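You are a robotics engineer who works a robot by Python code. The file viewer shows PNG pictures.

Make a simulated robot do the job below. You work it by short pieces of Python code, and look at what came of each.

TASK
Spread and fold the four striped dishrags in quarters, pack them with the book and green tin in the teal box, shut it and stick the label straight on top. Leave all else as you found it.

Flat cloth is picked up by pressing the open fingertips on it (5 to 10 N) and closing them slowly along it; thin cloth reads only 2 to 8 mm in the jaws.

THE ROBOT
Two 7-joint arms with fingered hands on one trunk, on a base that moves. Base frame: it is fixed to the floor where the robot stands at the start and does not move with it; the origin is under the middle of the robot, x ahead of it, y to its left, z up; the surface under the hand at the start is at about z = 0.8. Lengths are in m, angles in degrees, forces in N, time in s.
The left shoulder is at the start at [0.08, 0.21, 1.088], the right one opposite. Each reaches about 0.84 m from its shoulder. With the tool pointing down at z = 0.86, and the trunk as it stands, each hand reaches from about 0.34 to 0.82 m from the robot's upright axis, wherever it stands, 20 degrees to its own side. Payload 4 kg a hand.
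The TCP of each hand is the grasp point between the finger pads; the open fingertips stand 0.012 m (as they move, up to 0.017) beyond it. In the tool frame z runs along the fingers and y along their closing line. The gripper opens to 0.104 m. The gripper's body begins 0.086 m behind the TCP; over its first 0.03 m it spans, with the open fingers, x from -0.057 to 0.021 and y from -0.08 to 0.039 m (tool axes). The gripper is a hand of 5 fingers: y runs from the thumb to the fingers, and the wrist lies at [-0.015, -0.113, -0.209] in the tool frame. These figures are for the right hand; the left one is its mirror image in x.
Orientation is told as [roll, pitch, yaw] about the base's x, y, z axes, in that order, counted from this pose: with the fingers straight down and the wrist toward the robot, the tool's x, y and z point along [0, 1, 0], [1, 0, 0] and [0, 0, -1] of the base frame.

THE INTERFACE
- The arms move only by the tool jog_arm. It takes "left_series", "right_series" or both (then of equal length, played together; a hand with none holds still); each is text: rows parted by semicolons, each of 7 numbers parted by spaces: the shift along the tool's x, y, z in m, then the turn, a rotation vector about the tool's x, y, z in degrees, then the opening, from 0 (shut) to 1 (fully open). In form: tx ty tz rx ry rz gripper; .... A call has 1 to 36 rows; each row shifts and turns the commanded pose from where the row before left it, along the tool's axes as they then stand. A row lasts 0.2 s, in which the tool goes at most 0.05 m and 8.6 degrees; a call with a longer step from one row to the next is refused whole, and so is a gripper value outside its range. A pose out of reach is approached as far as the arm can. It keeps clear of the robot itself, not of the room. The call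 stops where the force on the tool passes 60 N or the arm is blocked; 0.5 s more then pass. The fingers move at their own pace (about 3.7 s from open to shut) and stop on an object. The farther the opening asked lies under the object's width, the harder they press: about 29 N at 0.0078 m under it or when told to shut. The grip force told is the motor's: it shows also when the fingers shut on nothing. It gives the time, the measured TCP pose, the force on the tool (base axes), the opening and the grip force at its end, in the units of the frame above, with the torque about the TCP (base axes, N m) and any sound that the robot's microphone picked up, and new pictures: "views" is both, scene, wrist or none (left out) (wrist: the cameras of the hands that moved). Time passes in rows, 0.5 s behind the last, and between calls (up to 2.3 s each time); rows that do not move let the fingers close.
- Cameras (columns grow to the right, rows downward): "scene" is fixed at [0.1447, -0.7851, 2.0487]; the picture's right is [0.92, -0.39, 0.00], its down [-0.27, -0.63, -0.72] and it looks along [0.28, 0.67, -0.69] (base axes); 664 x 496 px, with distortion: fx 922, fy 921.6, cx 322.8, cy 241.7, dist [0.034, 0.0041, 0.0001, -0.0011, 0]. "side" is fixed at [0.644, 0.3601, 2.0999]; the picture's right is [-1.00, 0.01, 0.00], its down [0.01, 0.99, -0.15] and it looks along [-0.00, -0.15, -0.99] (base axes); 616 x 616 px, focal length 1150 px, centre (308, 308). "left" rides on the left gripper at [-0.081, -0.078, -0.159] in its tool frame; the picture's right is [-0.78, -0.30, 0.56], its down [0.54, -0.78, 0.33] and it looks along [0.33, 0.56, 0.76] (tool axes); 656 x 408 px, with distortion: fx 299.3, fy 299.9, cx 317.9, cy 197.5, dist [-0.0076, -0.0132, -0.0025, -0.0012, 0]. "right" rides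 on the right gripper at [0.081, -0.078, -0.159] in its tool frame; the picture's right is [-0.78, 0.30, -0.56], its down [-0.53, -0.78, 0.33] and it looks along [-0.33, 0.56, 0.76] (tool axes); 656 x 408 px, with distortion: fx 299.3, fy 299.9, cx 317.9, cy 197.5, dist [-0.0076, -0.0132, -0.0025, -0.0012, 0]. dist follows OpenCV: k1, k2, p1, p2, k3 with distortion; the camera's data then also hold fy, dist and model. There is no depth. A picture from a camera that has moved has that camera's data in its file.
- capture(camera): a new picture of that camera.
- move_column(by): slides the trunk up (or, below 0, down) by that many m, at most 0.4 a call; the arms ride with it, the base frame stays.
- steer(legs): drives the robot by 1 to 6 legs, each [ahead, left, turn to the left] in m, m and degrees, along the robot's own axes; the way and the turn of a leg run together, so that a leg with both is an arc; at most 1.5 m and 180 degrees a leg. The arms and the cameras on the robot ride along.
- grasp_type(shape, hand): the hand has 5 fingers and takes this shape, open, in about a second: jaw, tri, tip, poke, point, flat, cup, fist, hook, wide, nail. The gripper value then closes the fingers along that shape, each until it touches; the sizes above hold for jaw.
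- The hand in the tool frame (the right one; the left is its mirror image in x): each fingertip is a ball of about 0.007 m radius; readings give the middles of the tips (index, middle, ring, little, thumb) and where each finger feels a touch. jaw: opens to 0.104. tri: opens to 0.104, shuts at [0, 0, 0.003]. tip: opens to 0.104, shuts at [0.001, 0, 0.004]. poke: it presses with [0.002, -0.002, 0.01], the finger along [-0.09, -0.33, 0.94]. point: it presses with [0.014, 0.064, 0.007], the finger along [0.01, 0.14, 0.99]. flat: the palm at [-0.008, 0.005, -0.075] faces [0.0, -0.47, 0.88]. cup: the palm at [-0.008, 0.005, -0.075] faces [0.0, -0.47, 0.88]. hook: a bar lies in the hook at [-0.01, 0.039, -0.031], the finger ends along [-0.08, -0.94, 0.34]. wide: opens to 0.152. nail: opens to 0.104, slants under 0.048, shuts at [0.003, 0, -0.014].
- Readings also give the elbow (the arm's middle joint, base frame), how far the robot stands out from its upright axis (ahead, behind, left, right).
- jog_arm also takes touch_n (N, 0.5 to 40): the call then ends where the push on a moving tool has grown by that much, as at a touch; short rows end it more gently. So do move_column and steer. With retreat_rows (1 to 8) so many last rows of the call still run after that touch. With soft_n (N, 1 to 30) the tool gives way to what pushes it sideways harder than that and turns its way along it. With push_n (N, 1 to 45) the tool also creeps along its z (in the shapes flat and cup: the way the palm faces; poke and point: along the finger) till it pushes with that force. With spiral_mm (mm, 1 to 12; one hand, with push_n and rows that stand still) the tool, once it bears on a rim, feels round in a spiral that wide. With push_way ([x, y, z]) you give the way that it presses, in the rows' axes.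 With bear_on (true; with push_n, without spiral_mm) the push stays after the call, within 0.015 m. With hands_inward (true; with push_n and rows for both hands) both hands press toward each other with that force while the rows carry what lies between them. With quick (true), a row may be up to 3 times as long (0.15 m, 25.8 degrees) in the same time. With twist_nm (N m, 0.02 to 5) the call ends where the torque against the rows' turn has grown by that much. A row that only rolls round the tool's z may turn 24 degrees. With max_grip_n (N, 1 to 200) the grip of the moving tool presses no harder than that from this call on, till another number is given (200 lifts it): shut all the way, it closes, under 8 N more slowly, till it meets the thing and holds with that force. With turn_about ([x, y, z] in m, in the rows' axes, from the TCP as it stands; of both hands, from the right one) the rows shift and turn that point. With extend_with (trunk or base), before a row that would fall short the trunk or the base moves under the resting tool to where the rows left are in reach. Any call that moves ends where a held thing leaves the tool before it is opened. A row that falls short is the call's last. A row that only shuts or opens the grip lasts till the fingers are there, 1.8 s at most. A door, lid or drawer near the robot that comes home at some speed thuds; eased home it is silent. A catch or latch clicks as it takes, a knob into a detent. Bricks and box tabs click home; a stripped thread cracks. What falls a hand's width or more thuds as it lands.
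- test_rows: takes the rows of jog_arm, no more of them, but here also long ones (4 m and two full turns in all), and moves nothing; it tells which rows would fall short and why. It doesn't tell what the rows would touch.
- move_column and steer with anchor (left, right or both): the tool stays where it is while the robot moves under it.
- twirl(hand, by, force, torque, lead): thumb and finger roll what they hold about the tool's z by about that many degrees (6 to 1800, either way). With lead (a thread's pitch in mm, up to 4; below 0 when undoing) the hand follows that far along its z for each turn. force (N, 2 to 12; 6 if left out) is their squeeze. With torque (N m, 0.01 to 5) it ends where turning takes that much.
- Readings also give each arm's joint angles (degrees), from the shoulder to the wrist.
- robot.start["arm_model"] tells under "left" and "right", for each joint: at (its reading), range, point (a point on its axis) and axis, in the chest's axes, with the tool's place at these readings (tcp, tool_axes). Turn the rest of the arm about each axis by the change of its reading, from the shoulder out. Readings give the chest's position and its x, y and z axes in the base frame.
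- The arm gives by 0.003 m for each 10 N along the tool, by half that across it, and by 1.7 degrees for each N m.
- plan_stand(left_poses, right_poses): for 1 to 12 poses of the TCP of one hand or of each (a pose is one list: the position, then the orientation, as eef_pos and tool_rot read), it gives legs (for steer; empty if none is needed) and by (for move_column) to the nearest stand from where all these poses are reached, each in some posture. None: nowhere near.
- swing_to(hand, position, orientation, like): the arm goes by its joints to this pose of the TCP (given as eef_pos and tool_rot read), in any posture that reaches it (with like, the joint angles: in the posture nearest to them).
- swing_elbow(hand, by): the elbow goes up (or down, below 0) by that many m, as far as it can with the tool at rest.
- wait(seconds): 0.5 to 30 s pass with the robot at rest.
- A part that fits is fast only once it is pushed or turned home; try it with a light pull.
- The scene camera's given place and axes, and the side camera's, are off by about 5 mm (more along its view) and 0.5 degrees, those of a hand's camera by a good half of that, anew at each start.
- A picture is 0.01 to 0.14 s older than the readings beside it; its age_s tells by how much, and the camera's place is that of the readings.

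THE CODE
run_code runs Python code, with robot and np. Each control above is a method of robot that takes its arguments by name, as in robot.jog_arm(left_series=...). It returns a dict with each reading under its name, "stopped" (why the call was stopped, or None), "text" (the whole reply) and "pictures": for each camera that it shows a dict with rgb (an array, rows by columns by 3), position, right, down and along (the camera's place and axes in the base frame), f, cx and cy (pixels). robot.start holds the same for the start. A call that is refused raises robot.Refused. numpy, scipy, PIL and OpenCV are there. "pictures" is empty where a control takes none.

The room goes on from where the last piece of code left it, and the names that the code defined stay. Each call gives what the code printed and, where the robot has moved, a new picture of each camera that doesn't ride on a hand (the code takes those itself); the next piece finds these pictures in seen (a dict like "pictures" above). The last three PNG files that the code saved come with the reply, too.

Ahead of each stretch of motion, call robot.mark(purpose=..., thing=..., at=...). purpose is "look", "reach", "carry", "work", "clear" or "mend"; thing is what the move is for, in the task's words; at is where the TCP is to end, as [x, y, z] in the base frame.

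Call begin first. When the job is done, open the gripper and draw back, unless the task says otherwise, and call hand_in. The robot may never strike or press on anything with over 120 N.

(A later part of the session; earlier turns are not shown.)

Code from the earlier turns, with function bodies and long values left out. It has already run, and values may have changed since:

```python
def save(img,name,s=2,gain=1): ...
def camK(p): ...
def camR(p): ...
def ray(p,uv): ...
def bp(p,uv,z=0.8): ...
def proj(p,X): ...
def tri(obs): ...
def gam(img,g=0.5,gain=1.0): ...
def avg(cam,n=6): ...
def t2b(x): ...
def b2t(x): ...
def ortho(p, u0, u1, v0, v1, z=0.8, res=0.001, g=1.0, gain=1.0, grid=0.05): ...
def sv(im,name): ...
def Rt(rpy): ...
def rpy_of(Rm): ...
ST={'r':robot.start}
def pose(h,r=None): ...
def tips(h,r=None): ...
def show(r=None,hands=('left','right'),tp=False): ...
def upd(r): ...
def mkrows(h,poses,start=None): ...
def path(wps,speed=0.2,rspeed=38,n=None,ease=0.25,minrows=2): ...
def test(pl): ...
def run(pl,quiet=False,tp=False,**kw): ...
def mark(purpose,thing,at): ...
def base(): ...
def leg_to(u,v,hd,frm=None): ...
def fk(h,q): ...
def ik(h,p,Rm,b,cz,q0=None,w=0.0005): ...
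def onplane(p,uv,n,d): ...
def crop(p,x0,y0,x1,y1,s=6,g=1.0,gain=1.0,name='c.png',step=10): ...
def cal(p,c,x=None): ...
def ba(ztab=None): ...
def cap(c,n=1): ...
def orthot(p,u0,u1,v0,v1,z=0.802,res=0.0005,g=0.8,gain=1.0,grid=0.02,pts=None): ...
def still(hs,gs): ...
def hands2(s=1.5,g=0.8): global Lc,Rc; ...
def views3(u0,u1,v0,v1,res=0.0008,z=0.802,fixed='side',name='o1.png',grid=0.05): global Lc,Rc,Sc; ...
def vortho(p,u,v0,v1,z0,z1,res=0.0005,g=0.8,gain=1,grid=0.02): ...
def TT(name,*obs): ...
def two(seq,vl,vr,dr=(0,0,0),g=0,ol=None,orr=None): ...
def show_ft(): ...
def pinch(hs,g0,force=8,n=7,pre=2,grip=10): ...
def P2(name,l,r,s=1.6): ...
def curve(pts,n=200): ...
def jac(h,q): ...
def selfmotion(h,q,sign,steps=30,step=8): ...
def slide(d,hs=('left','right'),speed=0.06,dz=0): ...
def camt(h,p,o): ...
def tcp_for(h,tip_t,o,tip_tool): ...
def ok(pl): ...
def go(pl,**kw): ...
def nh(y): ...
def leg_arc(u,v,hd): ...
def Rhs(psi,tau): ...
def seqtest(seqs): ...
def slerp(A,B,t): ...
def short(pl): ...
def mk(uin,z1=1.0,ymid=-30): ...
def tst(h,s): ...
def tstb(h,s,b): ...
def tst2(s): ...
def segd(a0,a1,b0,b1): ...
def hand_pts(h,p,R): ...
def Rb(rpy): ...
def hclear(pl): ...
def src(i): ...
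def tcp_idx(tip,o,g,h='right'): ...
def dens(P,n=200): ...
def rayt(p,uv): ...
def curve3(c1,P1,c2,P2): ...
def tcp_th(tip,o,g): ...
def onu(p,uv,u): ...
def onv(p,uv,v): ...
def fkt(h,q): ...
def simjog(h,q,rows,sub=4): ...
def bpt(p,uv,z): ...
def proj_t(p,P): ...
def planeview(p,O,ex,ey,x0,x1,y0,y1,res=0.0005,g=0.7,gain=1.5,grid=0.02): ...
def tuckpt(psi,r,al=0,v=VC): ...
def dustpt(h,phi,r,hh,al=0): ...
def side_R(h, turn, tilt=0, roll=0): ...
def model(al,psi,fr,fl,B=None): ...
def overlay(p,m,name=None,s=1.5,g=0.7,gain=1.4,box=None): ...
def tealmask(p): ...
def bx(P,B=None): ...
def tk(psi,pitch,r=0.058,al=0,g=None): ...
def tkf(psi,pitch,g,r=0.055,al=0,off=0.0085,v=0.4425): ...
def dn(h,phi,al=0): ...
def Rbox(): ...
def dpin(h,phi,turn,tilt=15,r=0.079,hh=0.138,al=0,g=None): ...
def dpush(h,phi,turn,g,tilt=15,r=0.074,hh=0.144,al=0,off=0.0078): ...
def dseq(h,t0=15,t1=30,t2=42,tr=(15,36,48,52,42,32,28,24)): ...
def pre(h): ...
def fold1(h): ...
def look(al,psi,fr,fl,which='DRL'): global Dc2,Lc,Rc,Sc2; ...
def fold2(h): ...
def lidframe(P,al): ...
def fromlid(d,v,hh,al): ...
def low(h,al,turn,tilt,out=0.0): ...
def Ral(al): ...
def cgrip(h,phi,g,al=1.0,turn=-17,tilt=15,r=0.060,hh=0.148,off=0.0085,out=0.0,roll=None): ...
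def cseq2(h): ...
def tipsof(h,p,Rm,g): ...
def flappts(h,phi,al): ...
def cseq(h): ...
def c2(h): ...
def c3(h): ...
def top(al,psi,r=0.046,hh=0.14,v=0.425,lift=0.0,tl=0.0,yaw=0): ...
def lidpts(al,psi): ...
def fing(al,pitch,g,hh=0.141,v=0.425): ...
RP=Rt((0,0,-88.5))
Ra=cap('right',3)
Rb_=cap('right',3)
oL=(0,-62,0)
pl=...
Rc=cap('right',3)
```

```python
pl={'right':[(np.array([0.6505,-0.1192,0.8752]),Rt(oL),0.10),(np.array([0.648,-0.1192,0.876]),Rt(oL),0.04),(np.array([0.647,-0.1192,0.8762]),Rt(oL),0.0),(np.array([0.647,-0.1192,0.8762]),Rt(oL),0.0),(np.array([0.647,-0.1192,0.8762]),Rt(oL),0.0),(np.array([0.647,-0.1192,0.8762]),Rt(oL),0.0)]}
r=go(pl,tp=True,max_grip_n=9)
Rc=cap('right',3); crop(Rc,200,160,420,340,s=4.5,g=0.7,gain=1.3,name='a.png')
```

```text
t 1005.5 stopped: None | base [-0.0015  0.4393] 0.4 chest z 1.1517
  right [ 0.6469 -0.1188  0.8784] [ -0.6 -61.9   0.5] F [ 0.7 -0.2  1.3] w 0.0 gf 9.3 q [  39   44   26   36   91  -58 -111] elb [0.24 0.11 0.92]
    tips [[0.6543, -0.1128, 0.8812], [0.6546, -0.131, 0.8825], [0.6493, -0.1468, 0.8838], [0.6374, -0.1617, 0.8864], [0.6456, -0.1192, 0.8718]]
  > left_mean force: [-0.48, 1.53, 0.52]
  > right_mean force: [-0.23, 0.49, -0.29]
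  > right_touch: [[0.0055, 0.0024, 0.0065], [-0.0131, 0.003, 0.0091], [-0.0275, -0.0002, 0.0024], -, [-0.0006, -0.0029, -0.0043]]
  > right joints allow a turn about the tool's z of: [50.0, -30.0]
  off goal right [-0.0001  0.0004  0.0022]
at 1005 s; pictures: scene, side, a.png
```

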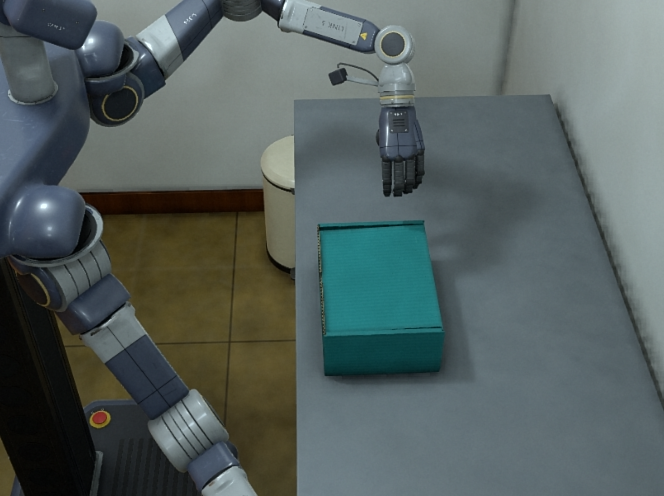

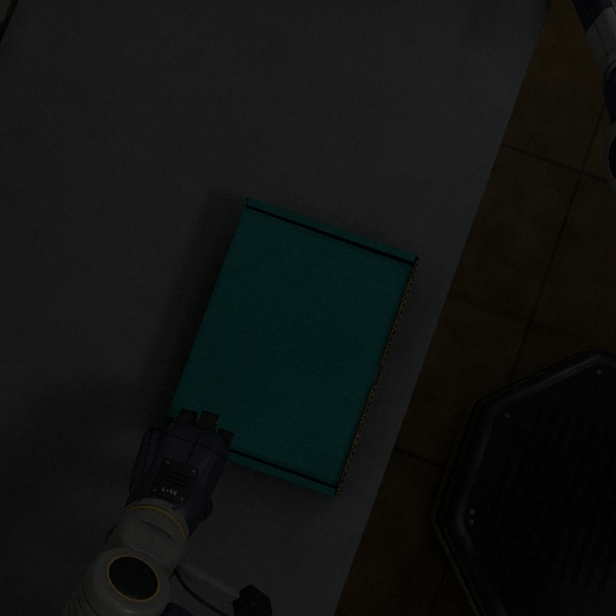

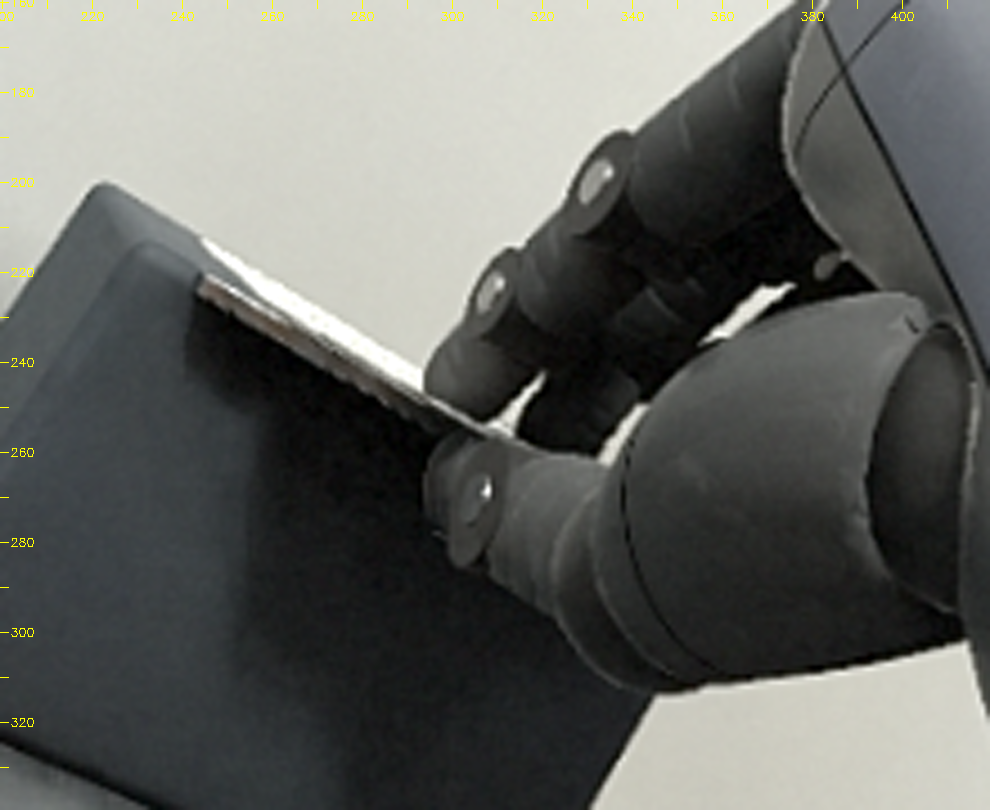

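```python
mark('work','label',(0.665,-0.119,0.96))
pl=path({'right':[((0.6495,-0.119,0.890),(0,-62,0),0.0),((0.654,-0.119,0.908),(0,-61,0),0.0)]},speed=0.025)
r=go(pl,tp=True)
Rc=cap('right',3); crop(Rc,160,160,420,360,s=3.8,g=0.7,gain=1.3,name='a.png')
Lc=cap('left',2); sv(Lc['rgb'].astype(np.uint8),'b.png')
```

```text
t 1007.7 stopped: None | base [-0.0015  0.4393] 0.4 chest z 1.1516
  right [ 0.6542 -0.1193  0.9056] [  0.3 -61.2  -0.2] F [ 0.3  1.2 -3.4] w 0.0 gf 9.4 q [  38   44   24   41   88  -56 -104] elb [0.24 0.11 0.92]
    tips [[0.6594, -0.1138, 0.9071], [0.6599, -0.1304, 0.9085], [0.6548, -0.1482, 0.9098], [0.6449, -0.1622, 0.9134], [0.6531, -0.119, 0.8984]]
  > right_touch: [[0.0052, -0.0003, 0.0022], [-0.0113, -0.0004, 0.0034], -, -, [0.0001, -0.0011, 0.0022]]
  > right joints allow a turn about the tool's z of: [40.0, -40.0]
  off goal right [ 0.0002 -0.0003 -0.0024]
at 1008 s; pictures: scene, side, a.png, b.png
```

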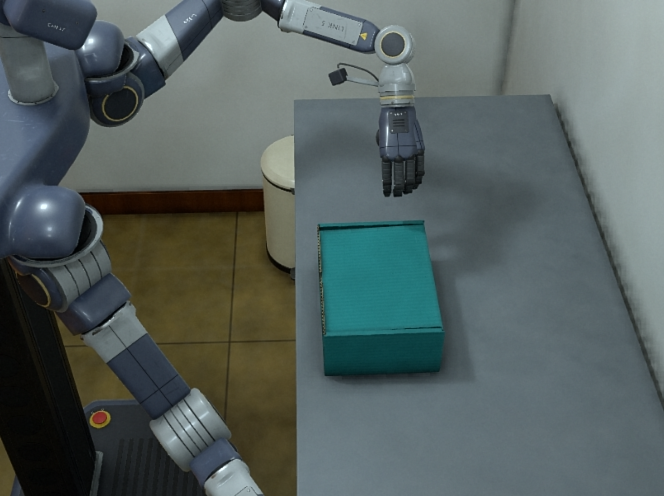

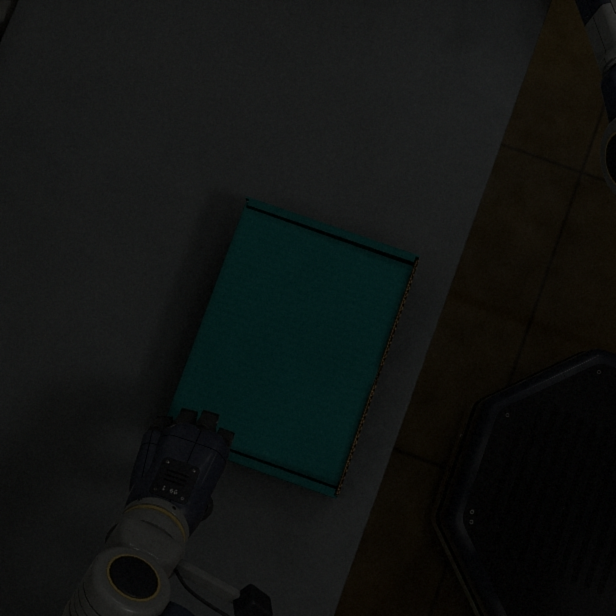

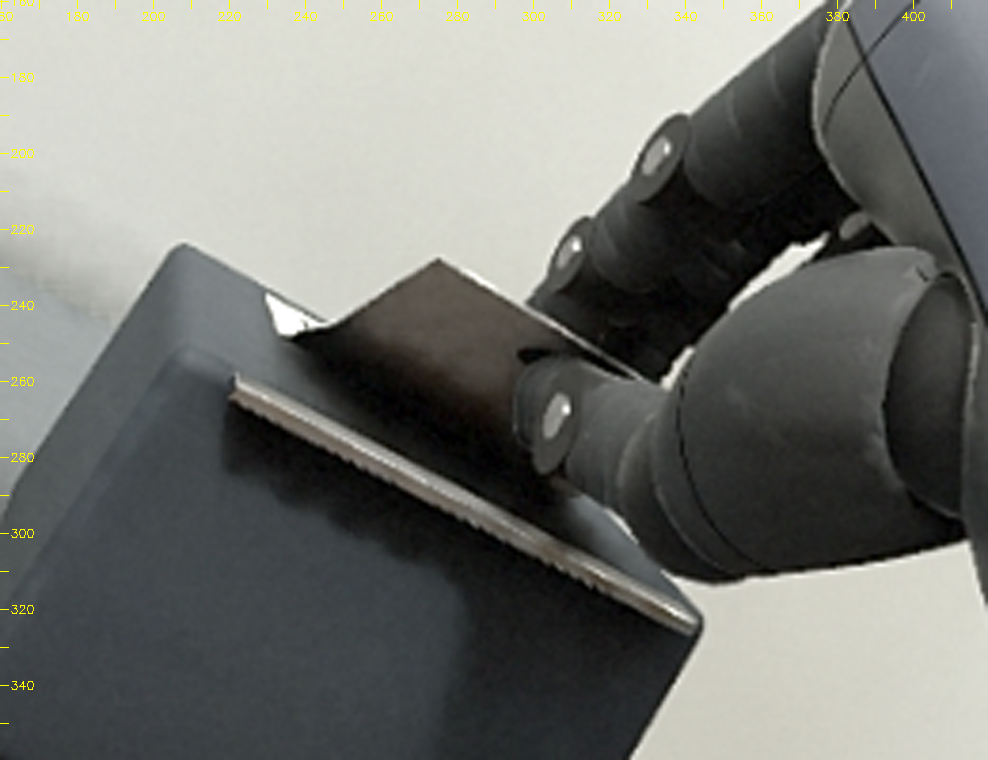

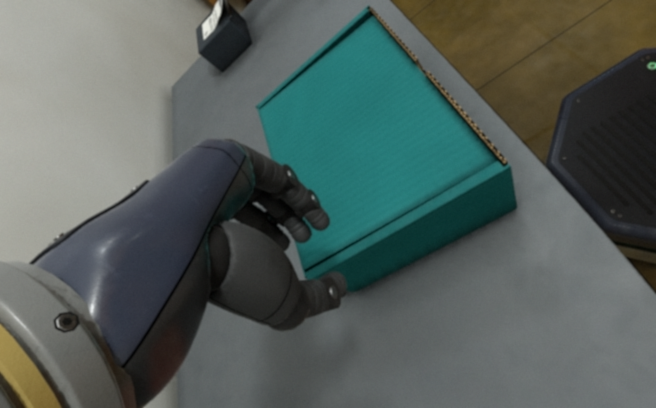

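```python
pl=path({'right':[((0.662,-0.119,0.932),(0,-60,0),0.0),((0.670,-0.119,0.958),(0,-60,0),0.0),((0.672,-0.119,0.985),(0,-60,0),0.0)]},speed=0.04)
r=go(pl,tp=True)
Rc=cap('right',3); crop(Rc,100,160,420,408,s=3,g=0.7,gain=1.3,name='a.png')
Lc=cap('left',2); crop(Lc,160,0,290,90,s=6,g=0.7,gain=1.3,name='b.png')
```

```text
t 1010.7 stopped: None | base [-0.0015  0.4393] 0.4 chest z 1.1516
  right [ 0.6725 -0.1189  0.9847] [ -0.1 -59.6   0.1] F [-0.1 -0.5 -3.1] w 0.0 gf 9.5 q [ 38  49  20  50  78 -52 -87] elb [0.25 0.1  0.94]
    tips [[0.6779, -0.1127, 0.9863], [0.6783, -0.13, 0.9875], [0.6732, -0.1478, 0.989], [0.6634, -0.1618, 0.9929], [0.6713, -0.1186, 0.9776]]
  > right_touch: [[0.0052, -0.0001, 0.0038], [-0.0111, -0.0003, 0.003], -, -, [-0.0002, -0.001, 0.0029]]
  > right joints allow a turn about the tool's z of: [200.0, -50.0]
at 1011 s; pictures: scene, side, a.png, b.png
```

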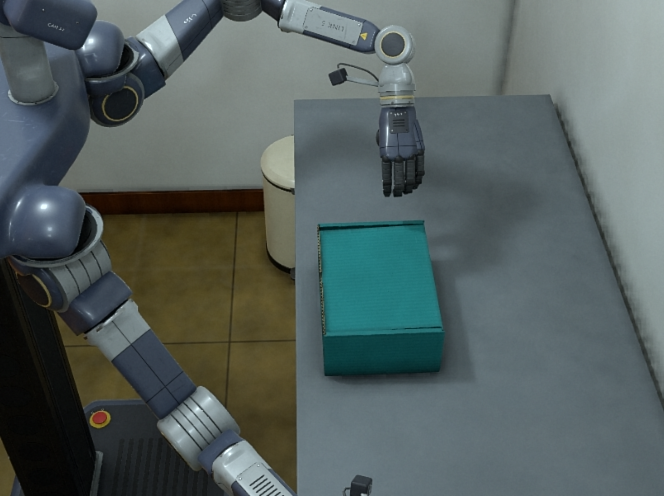

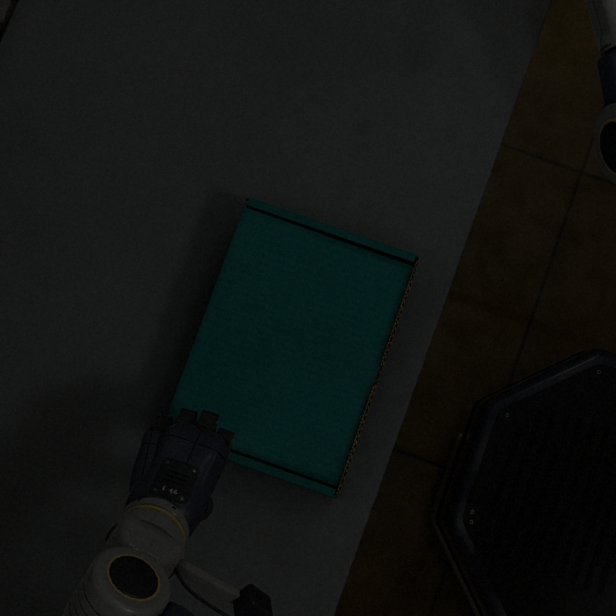

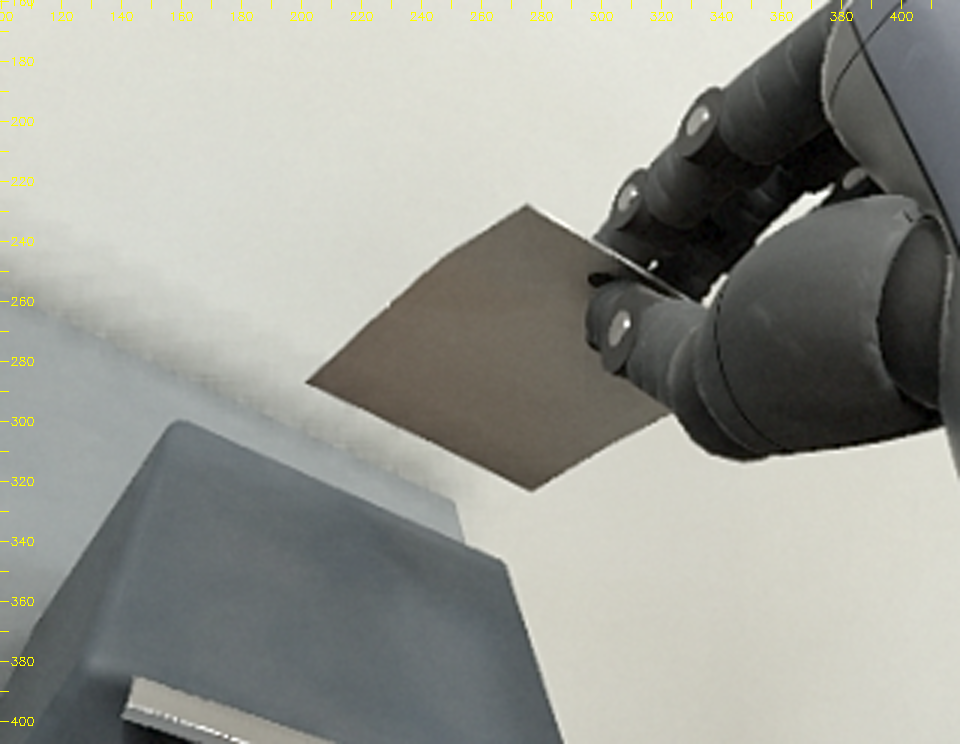

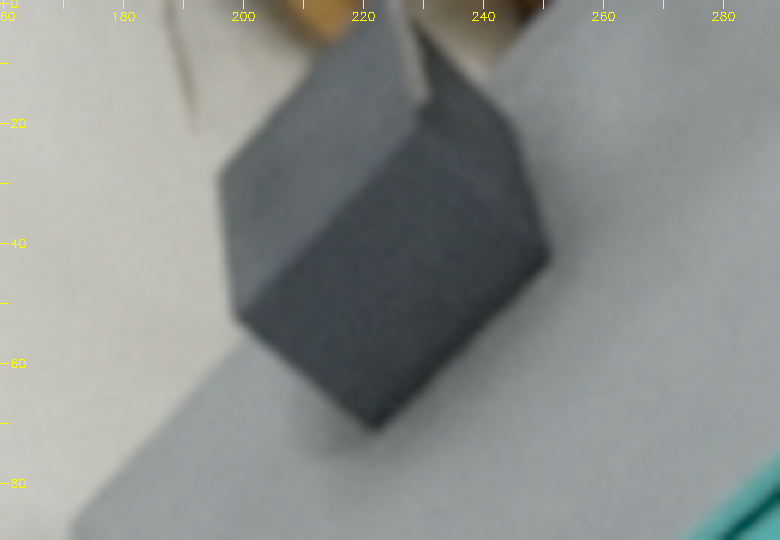

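```python
p,Rm=pose('right')
for nm,uv,v in [('near-left',(275,227.5),-0.083),('mid-left',(246,246),-0.083),('far-left',(201,286.5),-0.083),('far-right',(276,323),-0.160)]:
    P=np.array(onv(Rc,uv,v)); print(nm,P,P-p)
Dc=cap('side',4)
def lidc(Dc):
    return [bpt(Dc,uv,0.904) for uv in [(247,198.5),(418.5,258),(337,495.5),(160.5,433.5)]]
C=lidc(Dc); print(C, np.mean(C,0))
sv(np.array(orthot(Dc,0.40,0.68,0.27,0.61,z=0.903,res=0.0004,g=0.55,gain=2.8)),'a.png')
```

```text
near-left [ 0.6586 -0.083   0.9851] [-0.0139  0.0359  0.0004]
mid-left [ 0.6936 -0.083   0.9622] [ 0.021   0.0359 -0.0225]
far-left [ 0.7492 -0.083   0.906 ] [ 0.0767  0.0359 -0.0787]
far-right [ 0.7514 -0.16    0.9049] [ 0.0789 -0.0411 -0.0798]
[array([0.6322, 0.3062, 0.904 ]), array([0.4391, 0.3029, 0.904 ]), array([0.434, 0.566, 0.904]), array([0.6269, 0.5704, 0.904 ])] [0.533  0.4364 0.904 ]
at 1011 s; pictures: a.png
```

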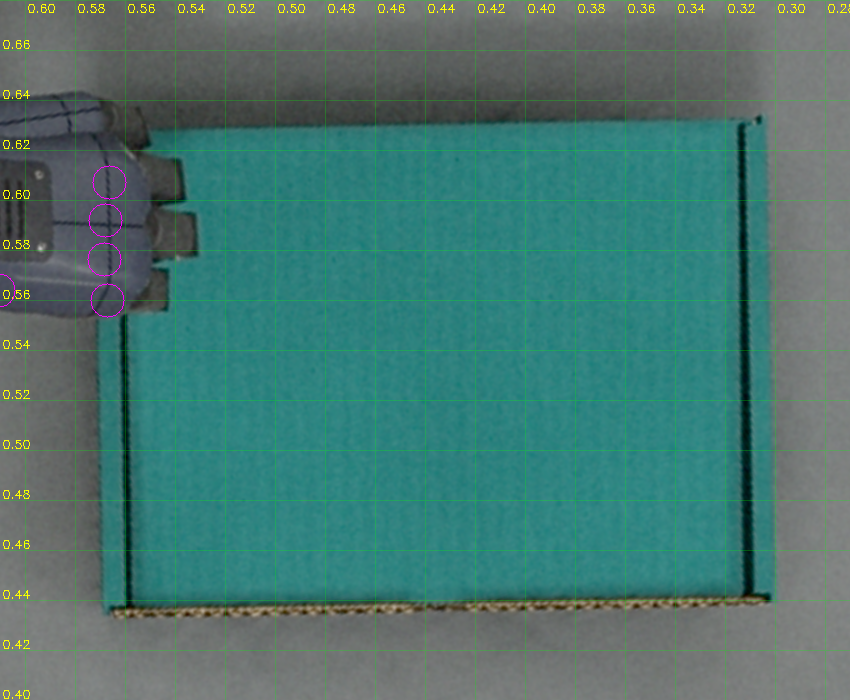

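```python
pl=path({'right':[((0.64,-0.03,1.01),(0,-62,0),0.0),((0.55,0.20,1.02),(0,-66,0.5),0.0),((0.505,0.39,1.005),(0,-70,1),0.0),((0.502,0.439,0.985),(0,-71,1.1),0.0)]},speed=0.17)
print(ok(pl),len(pl['right'])); print(np.round(simjog('right',ST['r']['right_joint angles'],pl['right'])[::3]).astype(int))
pl2=path({'right':[((0.64,-0.03,1.01),(0,-62,0),0.0),((0.55,0.20,1.02),(0,-66,0.5),0.0),((0.505,0.39,1.005),(0,-70,1),0.0),((0.502,0.439,0.985),(0,-71,1.1),0.0),((0.492,0.439,0.925),(0,-62,1.1),0.0),((0.44,0.439,0.935),(0,-58,1.1),0.0)],
  'left':[(None,None,None)]*4+[((0.577,0.4365,0.912),RP,None),((0.53,0.4365,0.912),RP,None)]},speed=0.2)
print(robot.test_rows(**{h+'_series':mkrows(h,pl2[h]) for h in pl2})['text'])
```

```text
True 24
[[ 37  48  20  51  78 -52 -86]
 [ 33  40  19  67  76 -49 -77]
 [ 25  26  17  87  72 -43 -68]
 [ 16  13  15 104  66 -34 -59]
 [  6   1   9 115  49 -20 -44]
 [ 15  -7 -19 120 -20  -9  17]
 [ 63 -35 -67 116 -75   9  44]
 [ 69 -56 -65 108 -68  28  19]]
every row is in reach
left fingertips at the last pose, as now bent (base frame): [[0.64, 0.197, 0.908], [0.656, 0.192, 0.908], [0.671, 0.186, 0.912], [0.684, 0.179, 0.924], [0.66, 0.236, 0.909]]
right fingertips at the last pose, as now bent (base frame): [[0.576, 0.253, 0.936], [0.571, 0.237, 0.937], [0.561, 0.223, 0.939], [0.546, 0.212, 0.943], [0.568, 0.25, 0.929]]
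at 1011 s; pictures: scene, side
```

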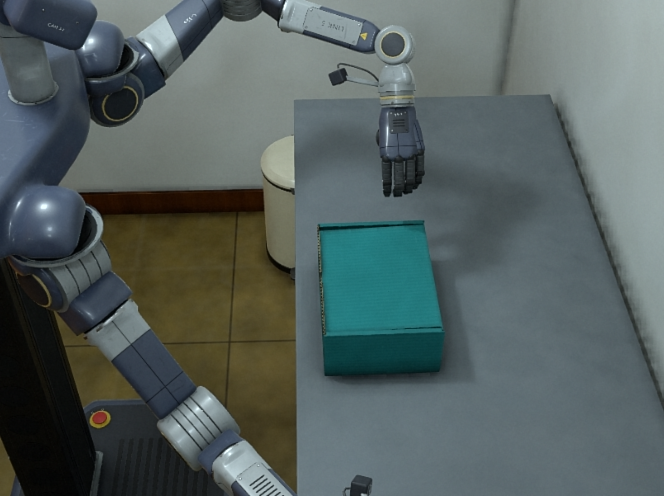

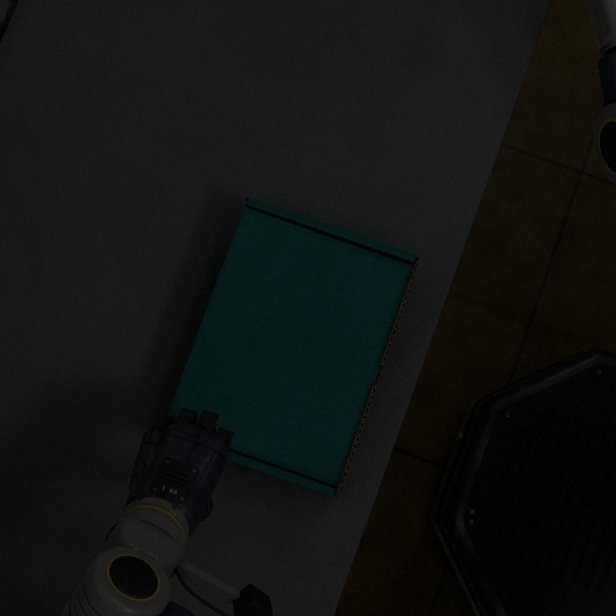

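```python
for pm,pe in [(-55,-66),(-50,-66),(-58,-62)]:
    pl=path({'right':[((0.64,-0.03,1.02),(0,-58,0),0.0),((0.56,0.20,1.03),(0,pm,0.5),0.0),((0.52,0.39,1.02),(0,pm-2,1),0.0),((0.506,0.439,0.995),(0,pe,1.1),0.0)]},speed=0.17)
    print(pm,pe,short(pl)); Q=simjog('right',ST['r']['right_joint angles'],pl['right']); print(np.round(Q[[8,12,15,18,-1]]).astype(int).tolist(),fkt('right',Q[-1])[2][3])
```

```text
-55 -66 every row is in reach
[[22, 23, 13, 101, 51, -45, -45], [7, 10, 8, 119, 24, -40, -20], [-9, 5, 2, 124, -10, -37, 7], [-23, 5, -6, 121, -45, -42, 35], [-32, 3, -13, 108, -86, -44, 73]] [0.0799 0.2222 0.8511]
-50 -66 every row is in reach
[[22, 24, 12, 102, 47, -48, -41], [7, 14, 7, 120, 19, -49, -15], [-8, 9, 1, 125, -10, -47, 7], [-23, 9, -7, 122, -39, -51, 30], [-32, 3, -14, 108, -86, -44, 73]] [0.08   0.2222 0.8511]
-58 -62 every row is in reach
[[22, 22, 13, 101, 54, -44, -47], [6, 8, 9, 118, 28, -34, -23], [-9, 3, 3, 123, -12, -31, 9], [-22, 3, -7, 120, -51, -38, 41], [-32, 4, -14, 110, -77, -46, 65]] [0.0869 0.2263 0.8511]
at 1011 s; pictures: scene, side
```

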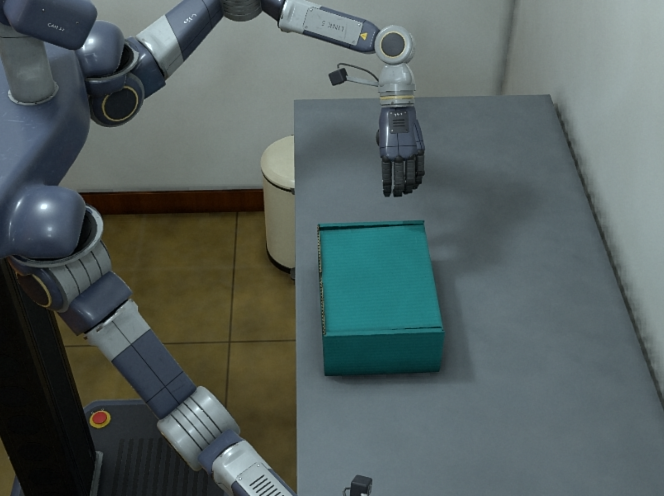

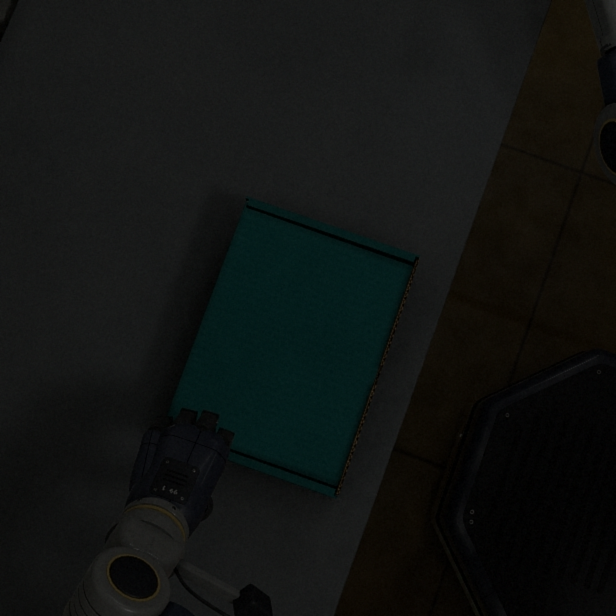

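```python
mark('carry','label',(0.492,0.439,0.925))
pl=path({'right':[((0.64,-0.03,1.02),(0,-58,0),0.0),((0.56,0.20,1.03),(0,-56,0.5),0.0),((0.52,0.39,1.02),(0,-59,1),0.0),((0.506,0.439,0.995),(0,-68,1.1),0.0)]},speed=0.17)
r=go(pl,tp=True)
Rc=cap('right',3); Lc=cap('left',3); Dc=cap('side',4); Sc=cap('scene',3)
crop(Dc,160,240,400,460,s=4,g=0.55,gain=2.0,name='a.png')
crop(Rc,100,160,420,408,s=3,g=0.7,gain=1.3,name='b.png')
crop(Lc,240,0,560,240,s=3,g=0.8,gain=1.1,name='c.png')
```

```text
t 1016.0 stopped: None | base [-0.0015  0.4393] 0.4 chest z 1.1516
  right [0.5049 0.4404 0.9952] [ -0.3 -68.    1.6] F [-0.7  0.2 -3.8] w 0.0 gf 8.9 q [-32   2 -14 107 -91 -43  78] elb [0.08 0.22 0.85]
    tips [[0.5098, 0.4467, 0.9976], [0.5105, 0.4294, 0.9988], [0.5056, 0.4115, 0.9996], [0.4957, 0.3973, 1.002], [0.5047, 0.4407, 0.988]]
  > right_touch: [[0.0059, -0.0001, 0.0027], [-0.0108, 0.0002, 0.0035], -, -, [0.0002, -0.0017, 0.0029]]
  > right joints allow a turn about the tool's z of: [190.0, -20.0]
at 1016 s; pictures: scene, side, a.png, b.png, c.png
```

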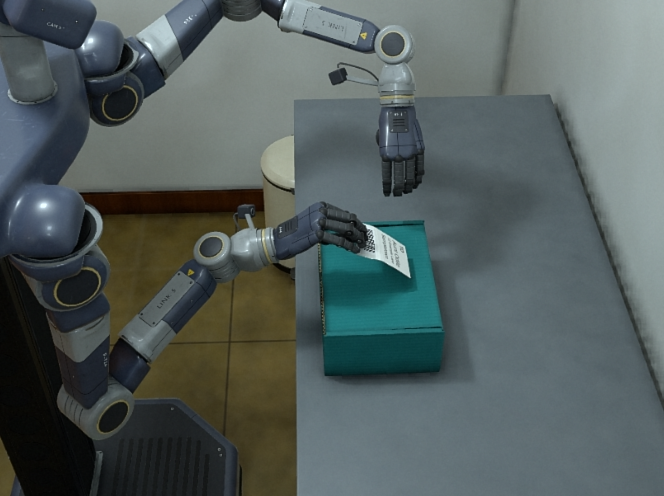

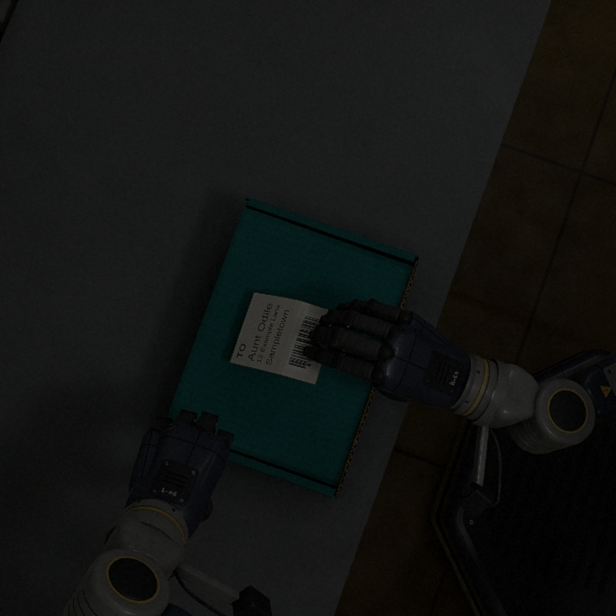

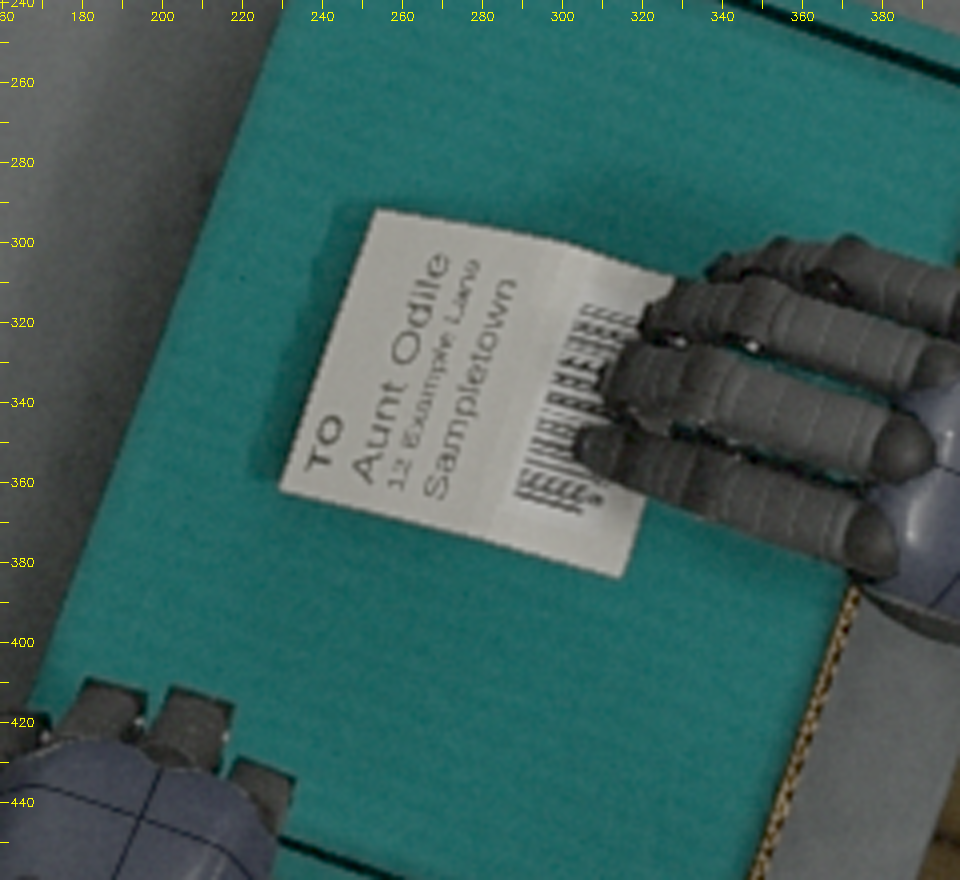

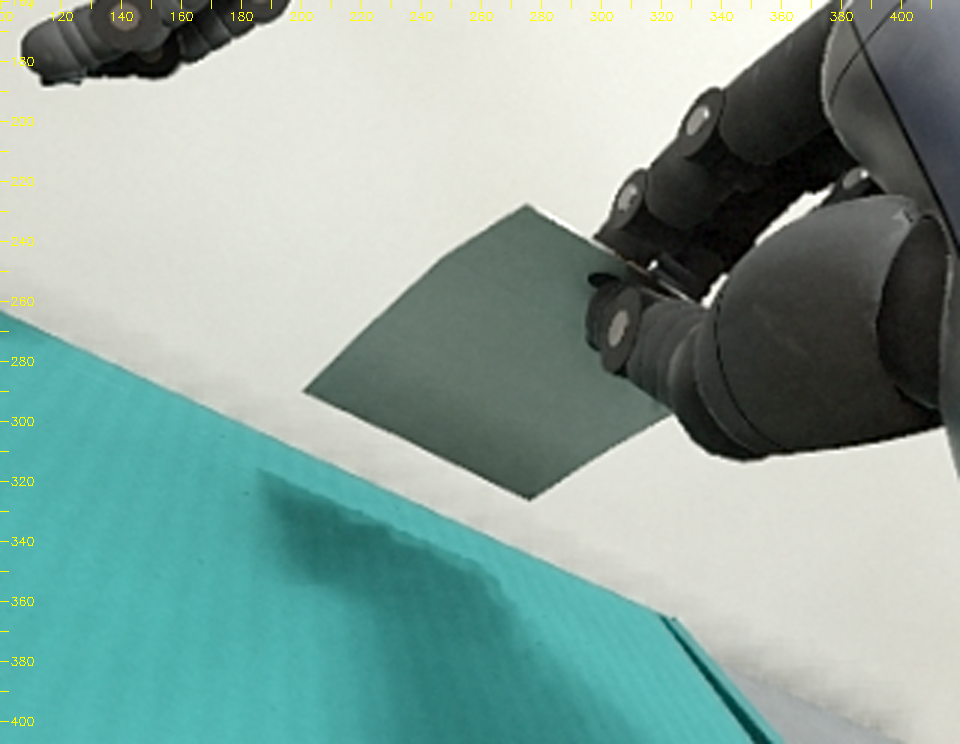

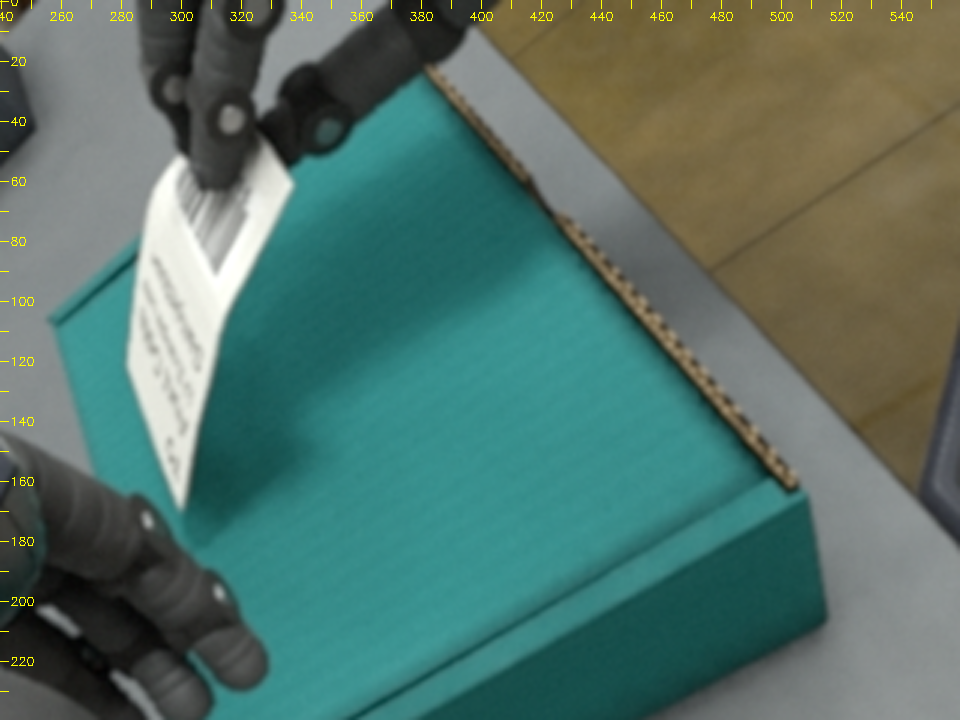

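```python
TT('far-left',(Dc,(229,361.7)),(Rc,(200,289.5)),(Lc,(300,169.5)))
TT('far-right',(Dc,(253.2,291.3)),(Rc,(275.5,325.7)),(Lc,(281.5,121)))
TT('near-left',(Dc,(314.3,383.3)),(Rc,(275,227.3)),(Lc,(337.3,61)))
a=bpt(Dc,(229,361.7),0.924); b_=bpt(Dc,(253.2,291.3),0.924); print('far edge yaw',np.degrees(np.arctan2(-(a-b_)[0],(a-b_)[1])))
for i,j in ((0,3),(1,2)): d=C[j]-C[i]; print('box yaw',np.degrees(np.arctan2(-d[0],d[1])))
for i,j in ((1,0),(2,3)): d=C[j]-C[i]; print('box yaw',np.degrees(np.arctan2(d[1],d[0])))
```

```text
far-left [0.5858 0.4781 0.9278] [[-0.8, -0.0], [0.7, -0.3], [0.9, -0.2]]
far-right [0.5889 0.4019 0.9278] [[-1.2, 0.5], [1.8, -0.1], [0.9, 0.2]]
near-left [0.4949 0.4741 0.9947] [[-1.0, 0.1], [1.5, -0.0], [1.1, 0.0]]
far edge yaw 2.1100255063732014
box yaw 1.152343548301067
box yaw 1.0971686767044484
box yaw 0.9554662290433938
box yaw 1.3187405516809008
at 1016 s; pictures: none, as the robot has not moved
```

```python
pl=path({'right':[((0.509,0.4392,0.982),(0,-68,0.2),0.0),((0.5095,0.4392,0.969),(0,-68,0.2),0.0),((0.500,0.4392,0.952),(0,-67,0.2),0.0),((0.4935,0.4392,0.938),(0,-65,0.2),0.0),((0.4905,0.4392,0.927),(0,-62,0.2),0.0)]},speed=0.03)
r=go(pl,tp=True)
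Rc=cap('right',3); Lc=cap('left',3); Dc=cap('side',4); Sc=cap('scene',3)
sv(np.array(orthot(Dc,0.40,0.68,0.27,0.61,z=0.903,res=0.0004,g=0.55,gain=2.0)),'a.png')
crop(Rc,100,160,420,408,s=3,g=0.7,gain=1.3,name='b.png')
crop(Lc,240,0,560,240,s=3,g=0.8,gain=1.1,name='c.png')
```

```text
t 1020.4 stopped: None | base [-0.0015  0.4393] 0.4 chest z 1.1516
  right [0.4909 0.4385 0.9268] [  0.1 -61.9  -0. ] F [ 0.2  2.2 -2.2] w 0.0 gf 8.8 q [-32  -2 -16 103 -94 -48  84] elb [0.06 0.2  0.85]
    tips [[0.4961, 0.4447, 0.9286], [0.4965, 0.4274, 0.9298], [0.4914, 0.4096, 0.9311], [0.4815, 0.3955, 0.9345], [0.4902, 0.4389, 0.9204]]
  > right_touch: [[0.0067, -0.0017, 0.0042], [-0.0105, -0.0012, 0.0029], -, -, [0.0005, -0.0009, 0.0021]]
  > right joints allow a turn about the tool's z of: [190.0, -20.0]
at 1020 s; pictures: scene, side, a.png, b.png, c.png
```

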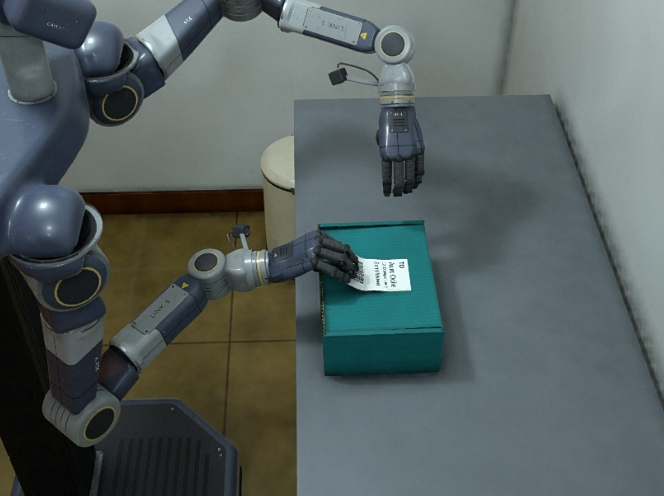

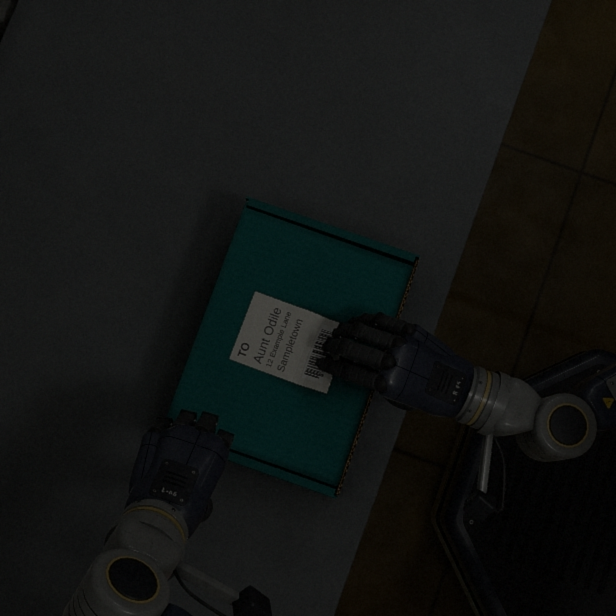

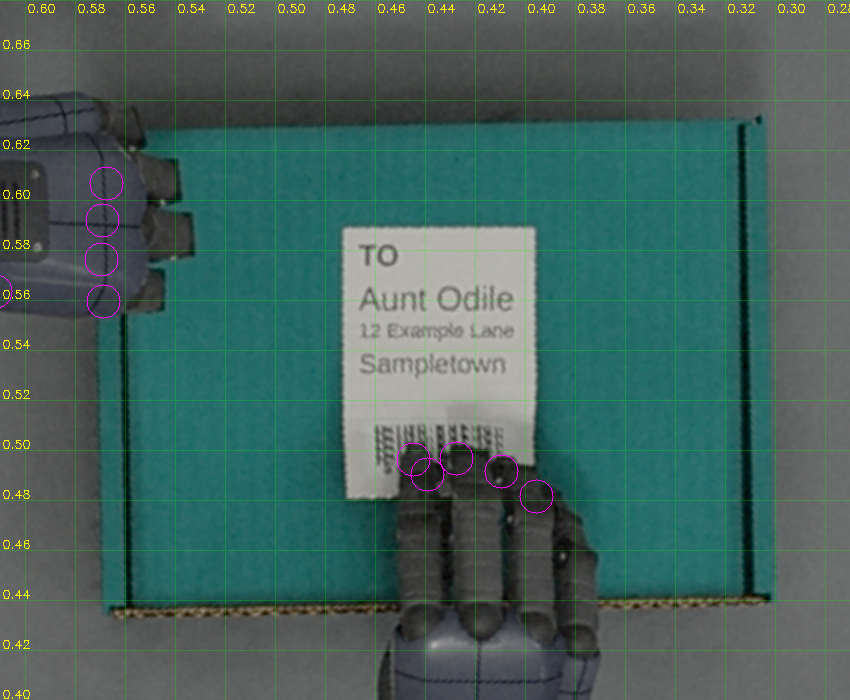

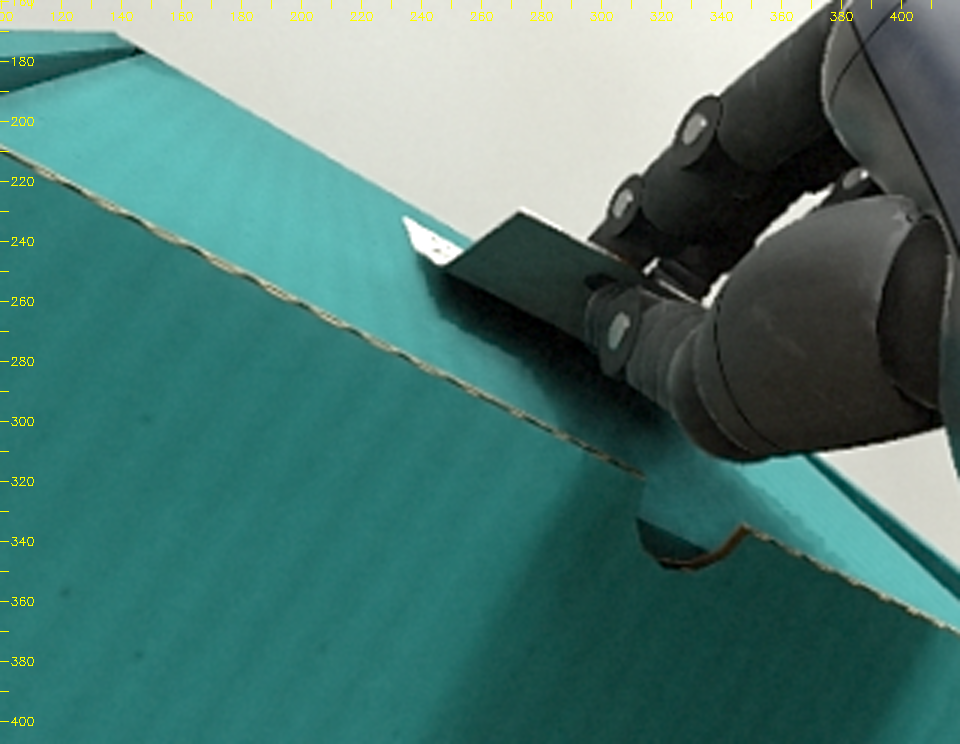

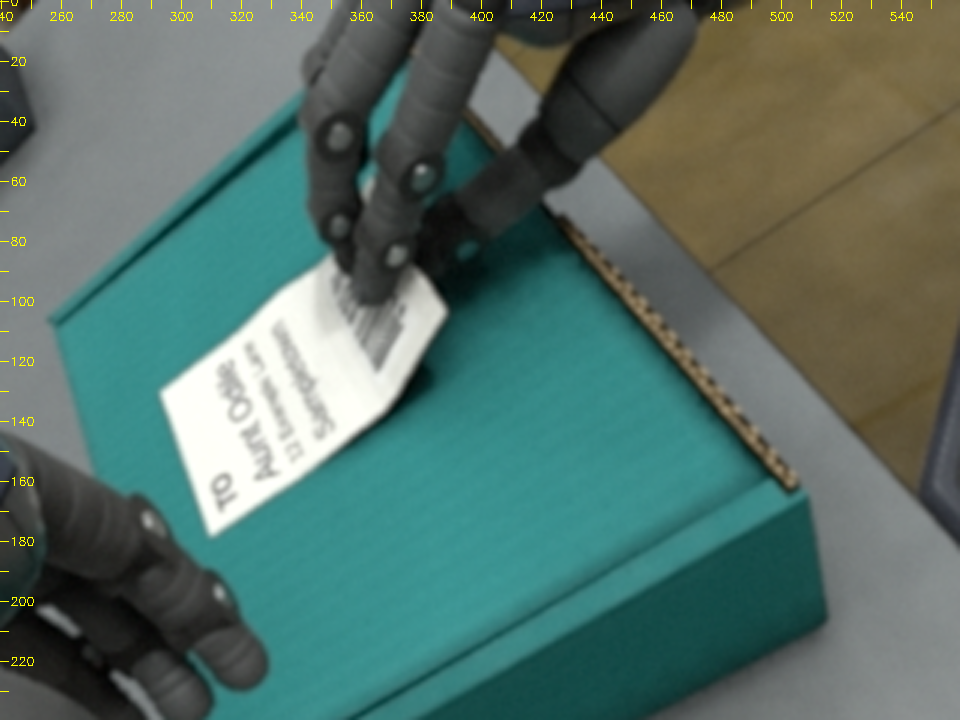

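```python
mark('reach','label',(0.543,0.435,0.914))
p,Rm=pose('right')
pl=path({'left':[((0.555,0.50,0.965),RP,0.28),((0.545,0.44,0.94),RP,0.28),((0.543,0.435,0.921),RP,0.28)],
         'right':[((0.4907,0.4388,0.9268),(0,-62,0.5),0.0),((0.4905,0.4390,0.9268),(0,-62,0.8),0.0),((0.4905,0.4390,0.9268),(0,-62,0.8),0.0)]},speed=0.12)
r=go(pl,tp=True)
Dc=cap('side',3); Sc=cap('scene',3); Lc=cap('left',2)
crop(Sc,290,170,460,350,s=5,g=0.8,gain=1.1,name='a.png'); sv(Lc['rgb'].astype(np.uint8),'b.png')
```

```text
t 1023.4 stopped: None | base [-0.0015  0.4393] 0.4 chest z 1.1516
  left [0.5433 0.4348 0.9204] [ -0.2  -0.1 -88.3] F [-0.7  1.7  0.8] w 0.0288 gf 0.2 q [  17  101 -114   64  -35   52  117] elb [0.35 0.75 1.22]
    tips [[0.5385, 0.4133, 0.9165], [0.555, 0.4143, 0.9165], [0.5707, 0.4138, 0.9203], [0.5858, 0.4122, 0.9325], [0.5425, 0.4571, 0.9178]]
  right [0.4907 0.4382 0.9264] [ -0.  -61.9   0.4] F [-0.7  0.2 -2. ] w 0.0 gf 8.5 q [-32  -3 -16 103 -94 -47  84] elb [0.06 0.2  0.85]
    tips [[0.496, 0.4444, 0.9282], [0.4965, 0.4271, 0.9294], [0.4914, 0.4093, 0.9307], [0.4816, 0.3952, 0.9342], [0.4893, 0.4376, 0.9191]]
  > right_touch: [[0.007, -0.0018, 0.0037], [-0.0108, -0.0009, 0.003], -, -, [-0.0007, -0.0009, 0.0025]]
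  > left joints allow a turn about the tool's z of: [60.0, -20.0]
  > right joints allow a turn about the tool's z of: [240.0, -20.0]
at 1023 s; pictures: scene, side, a.png, b.png
```

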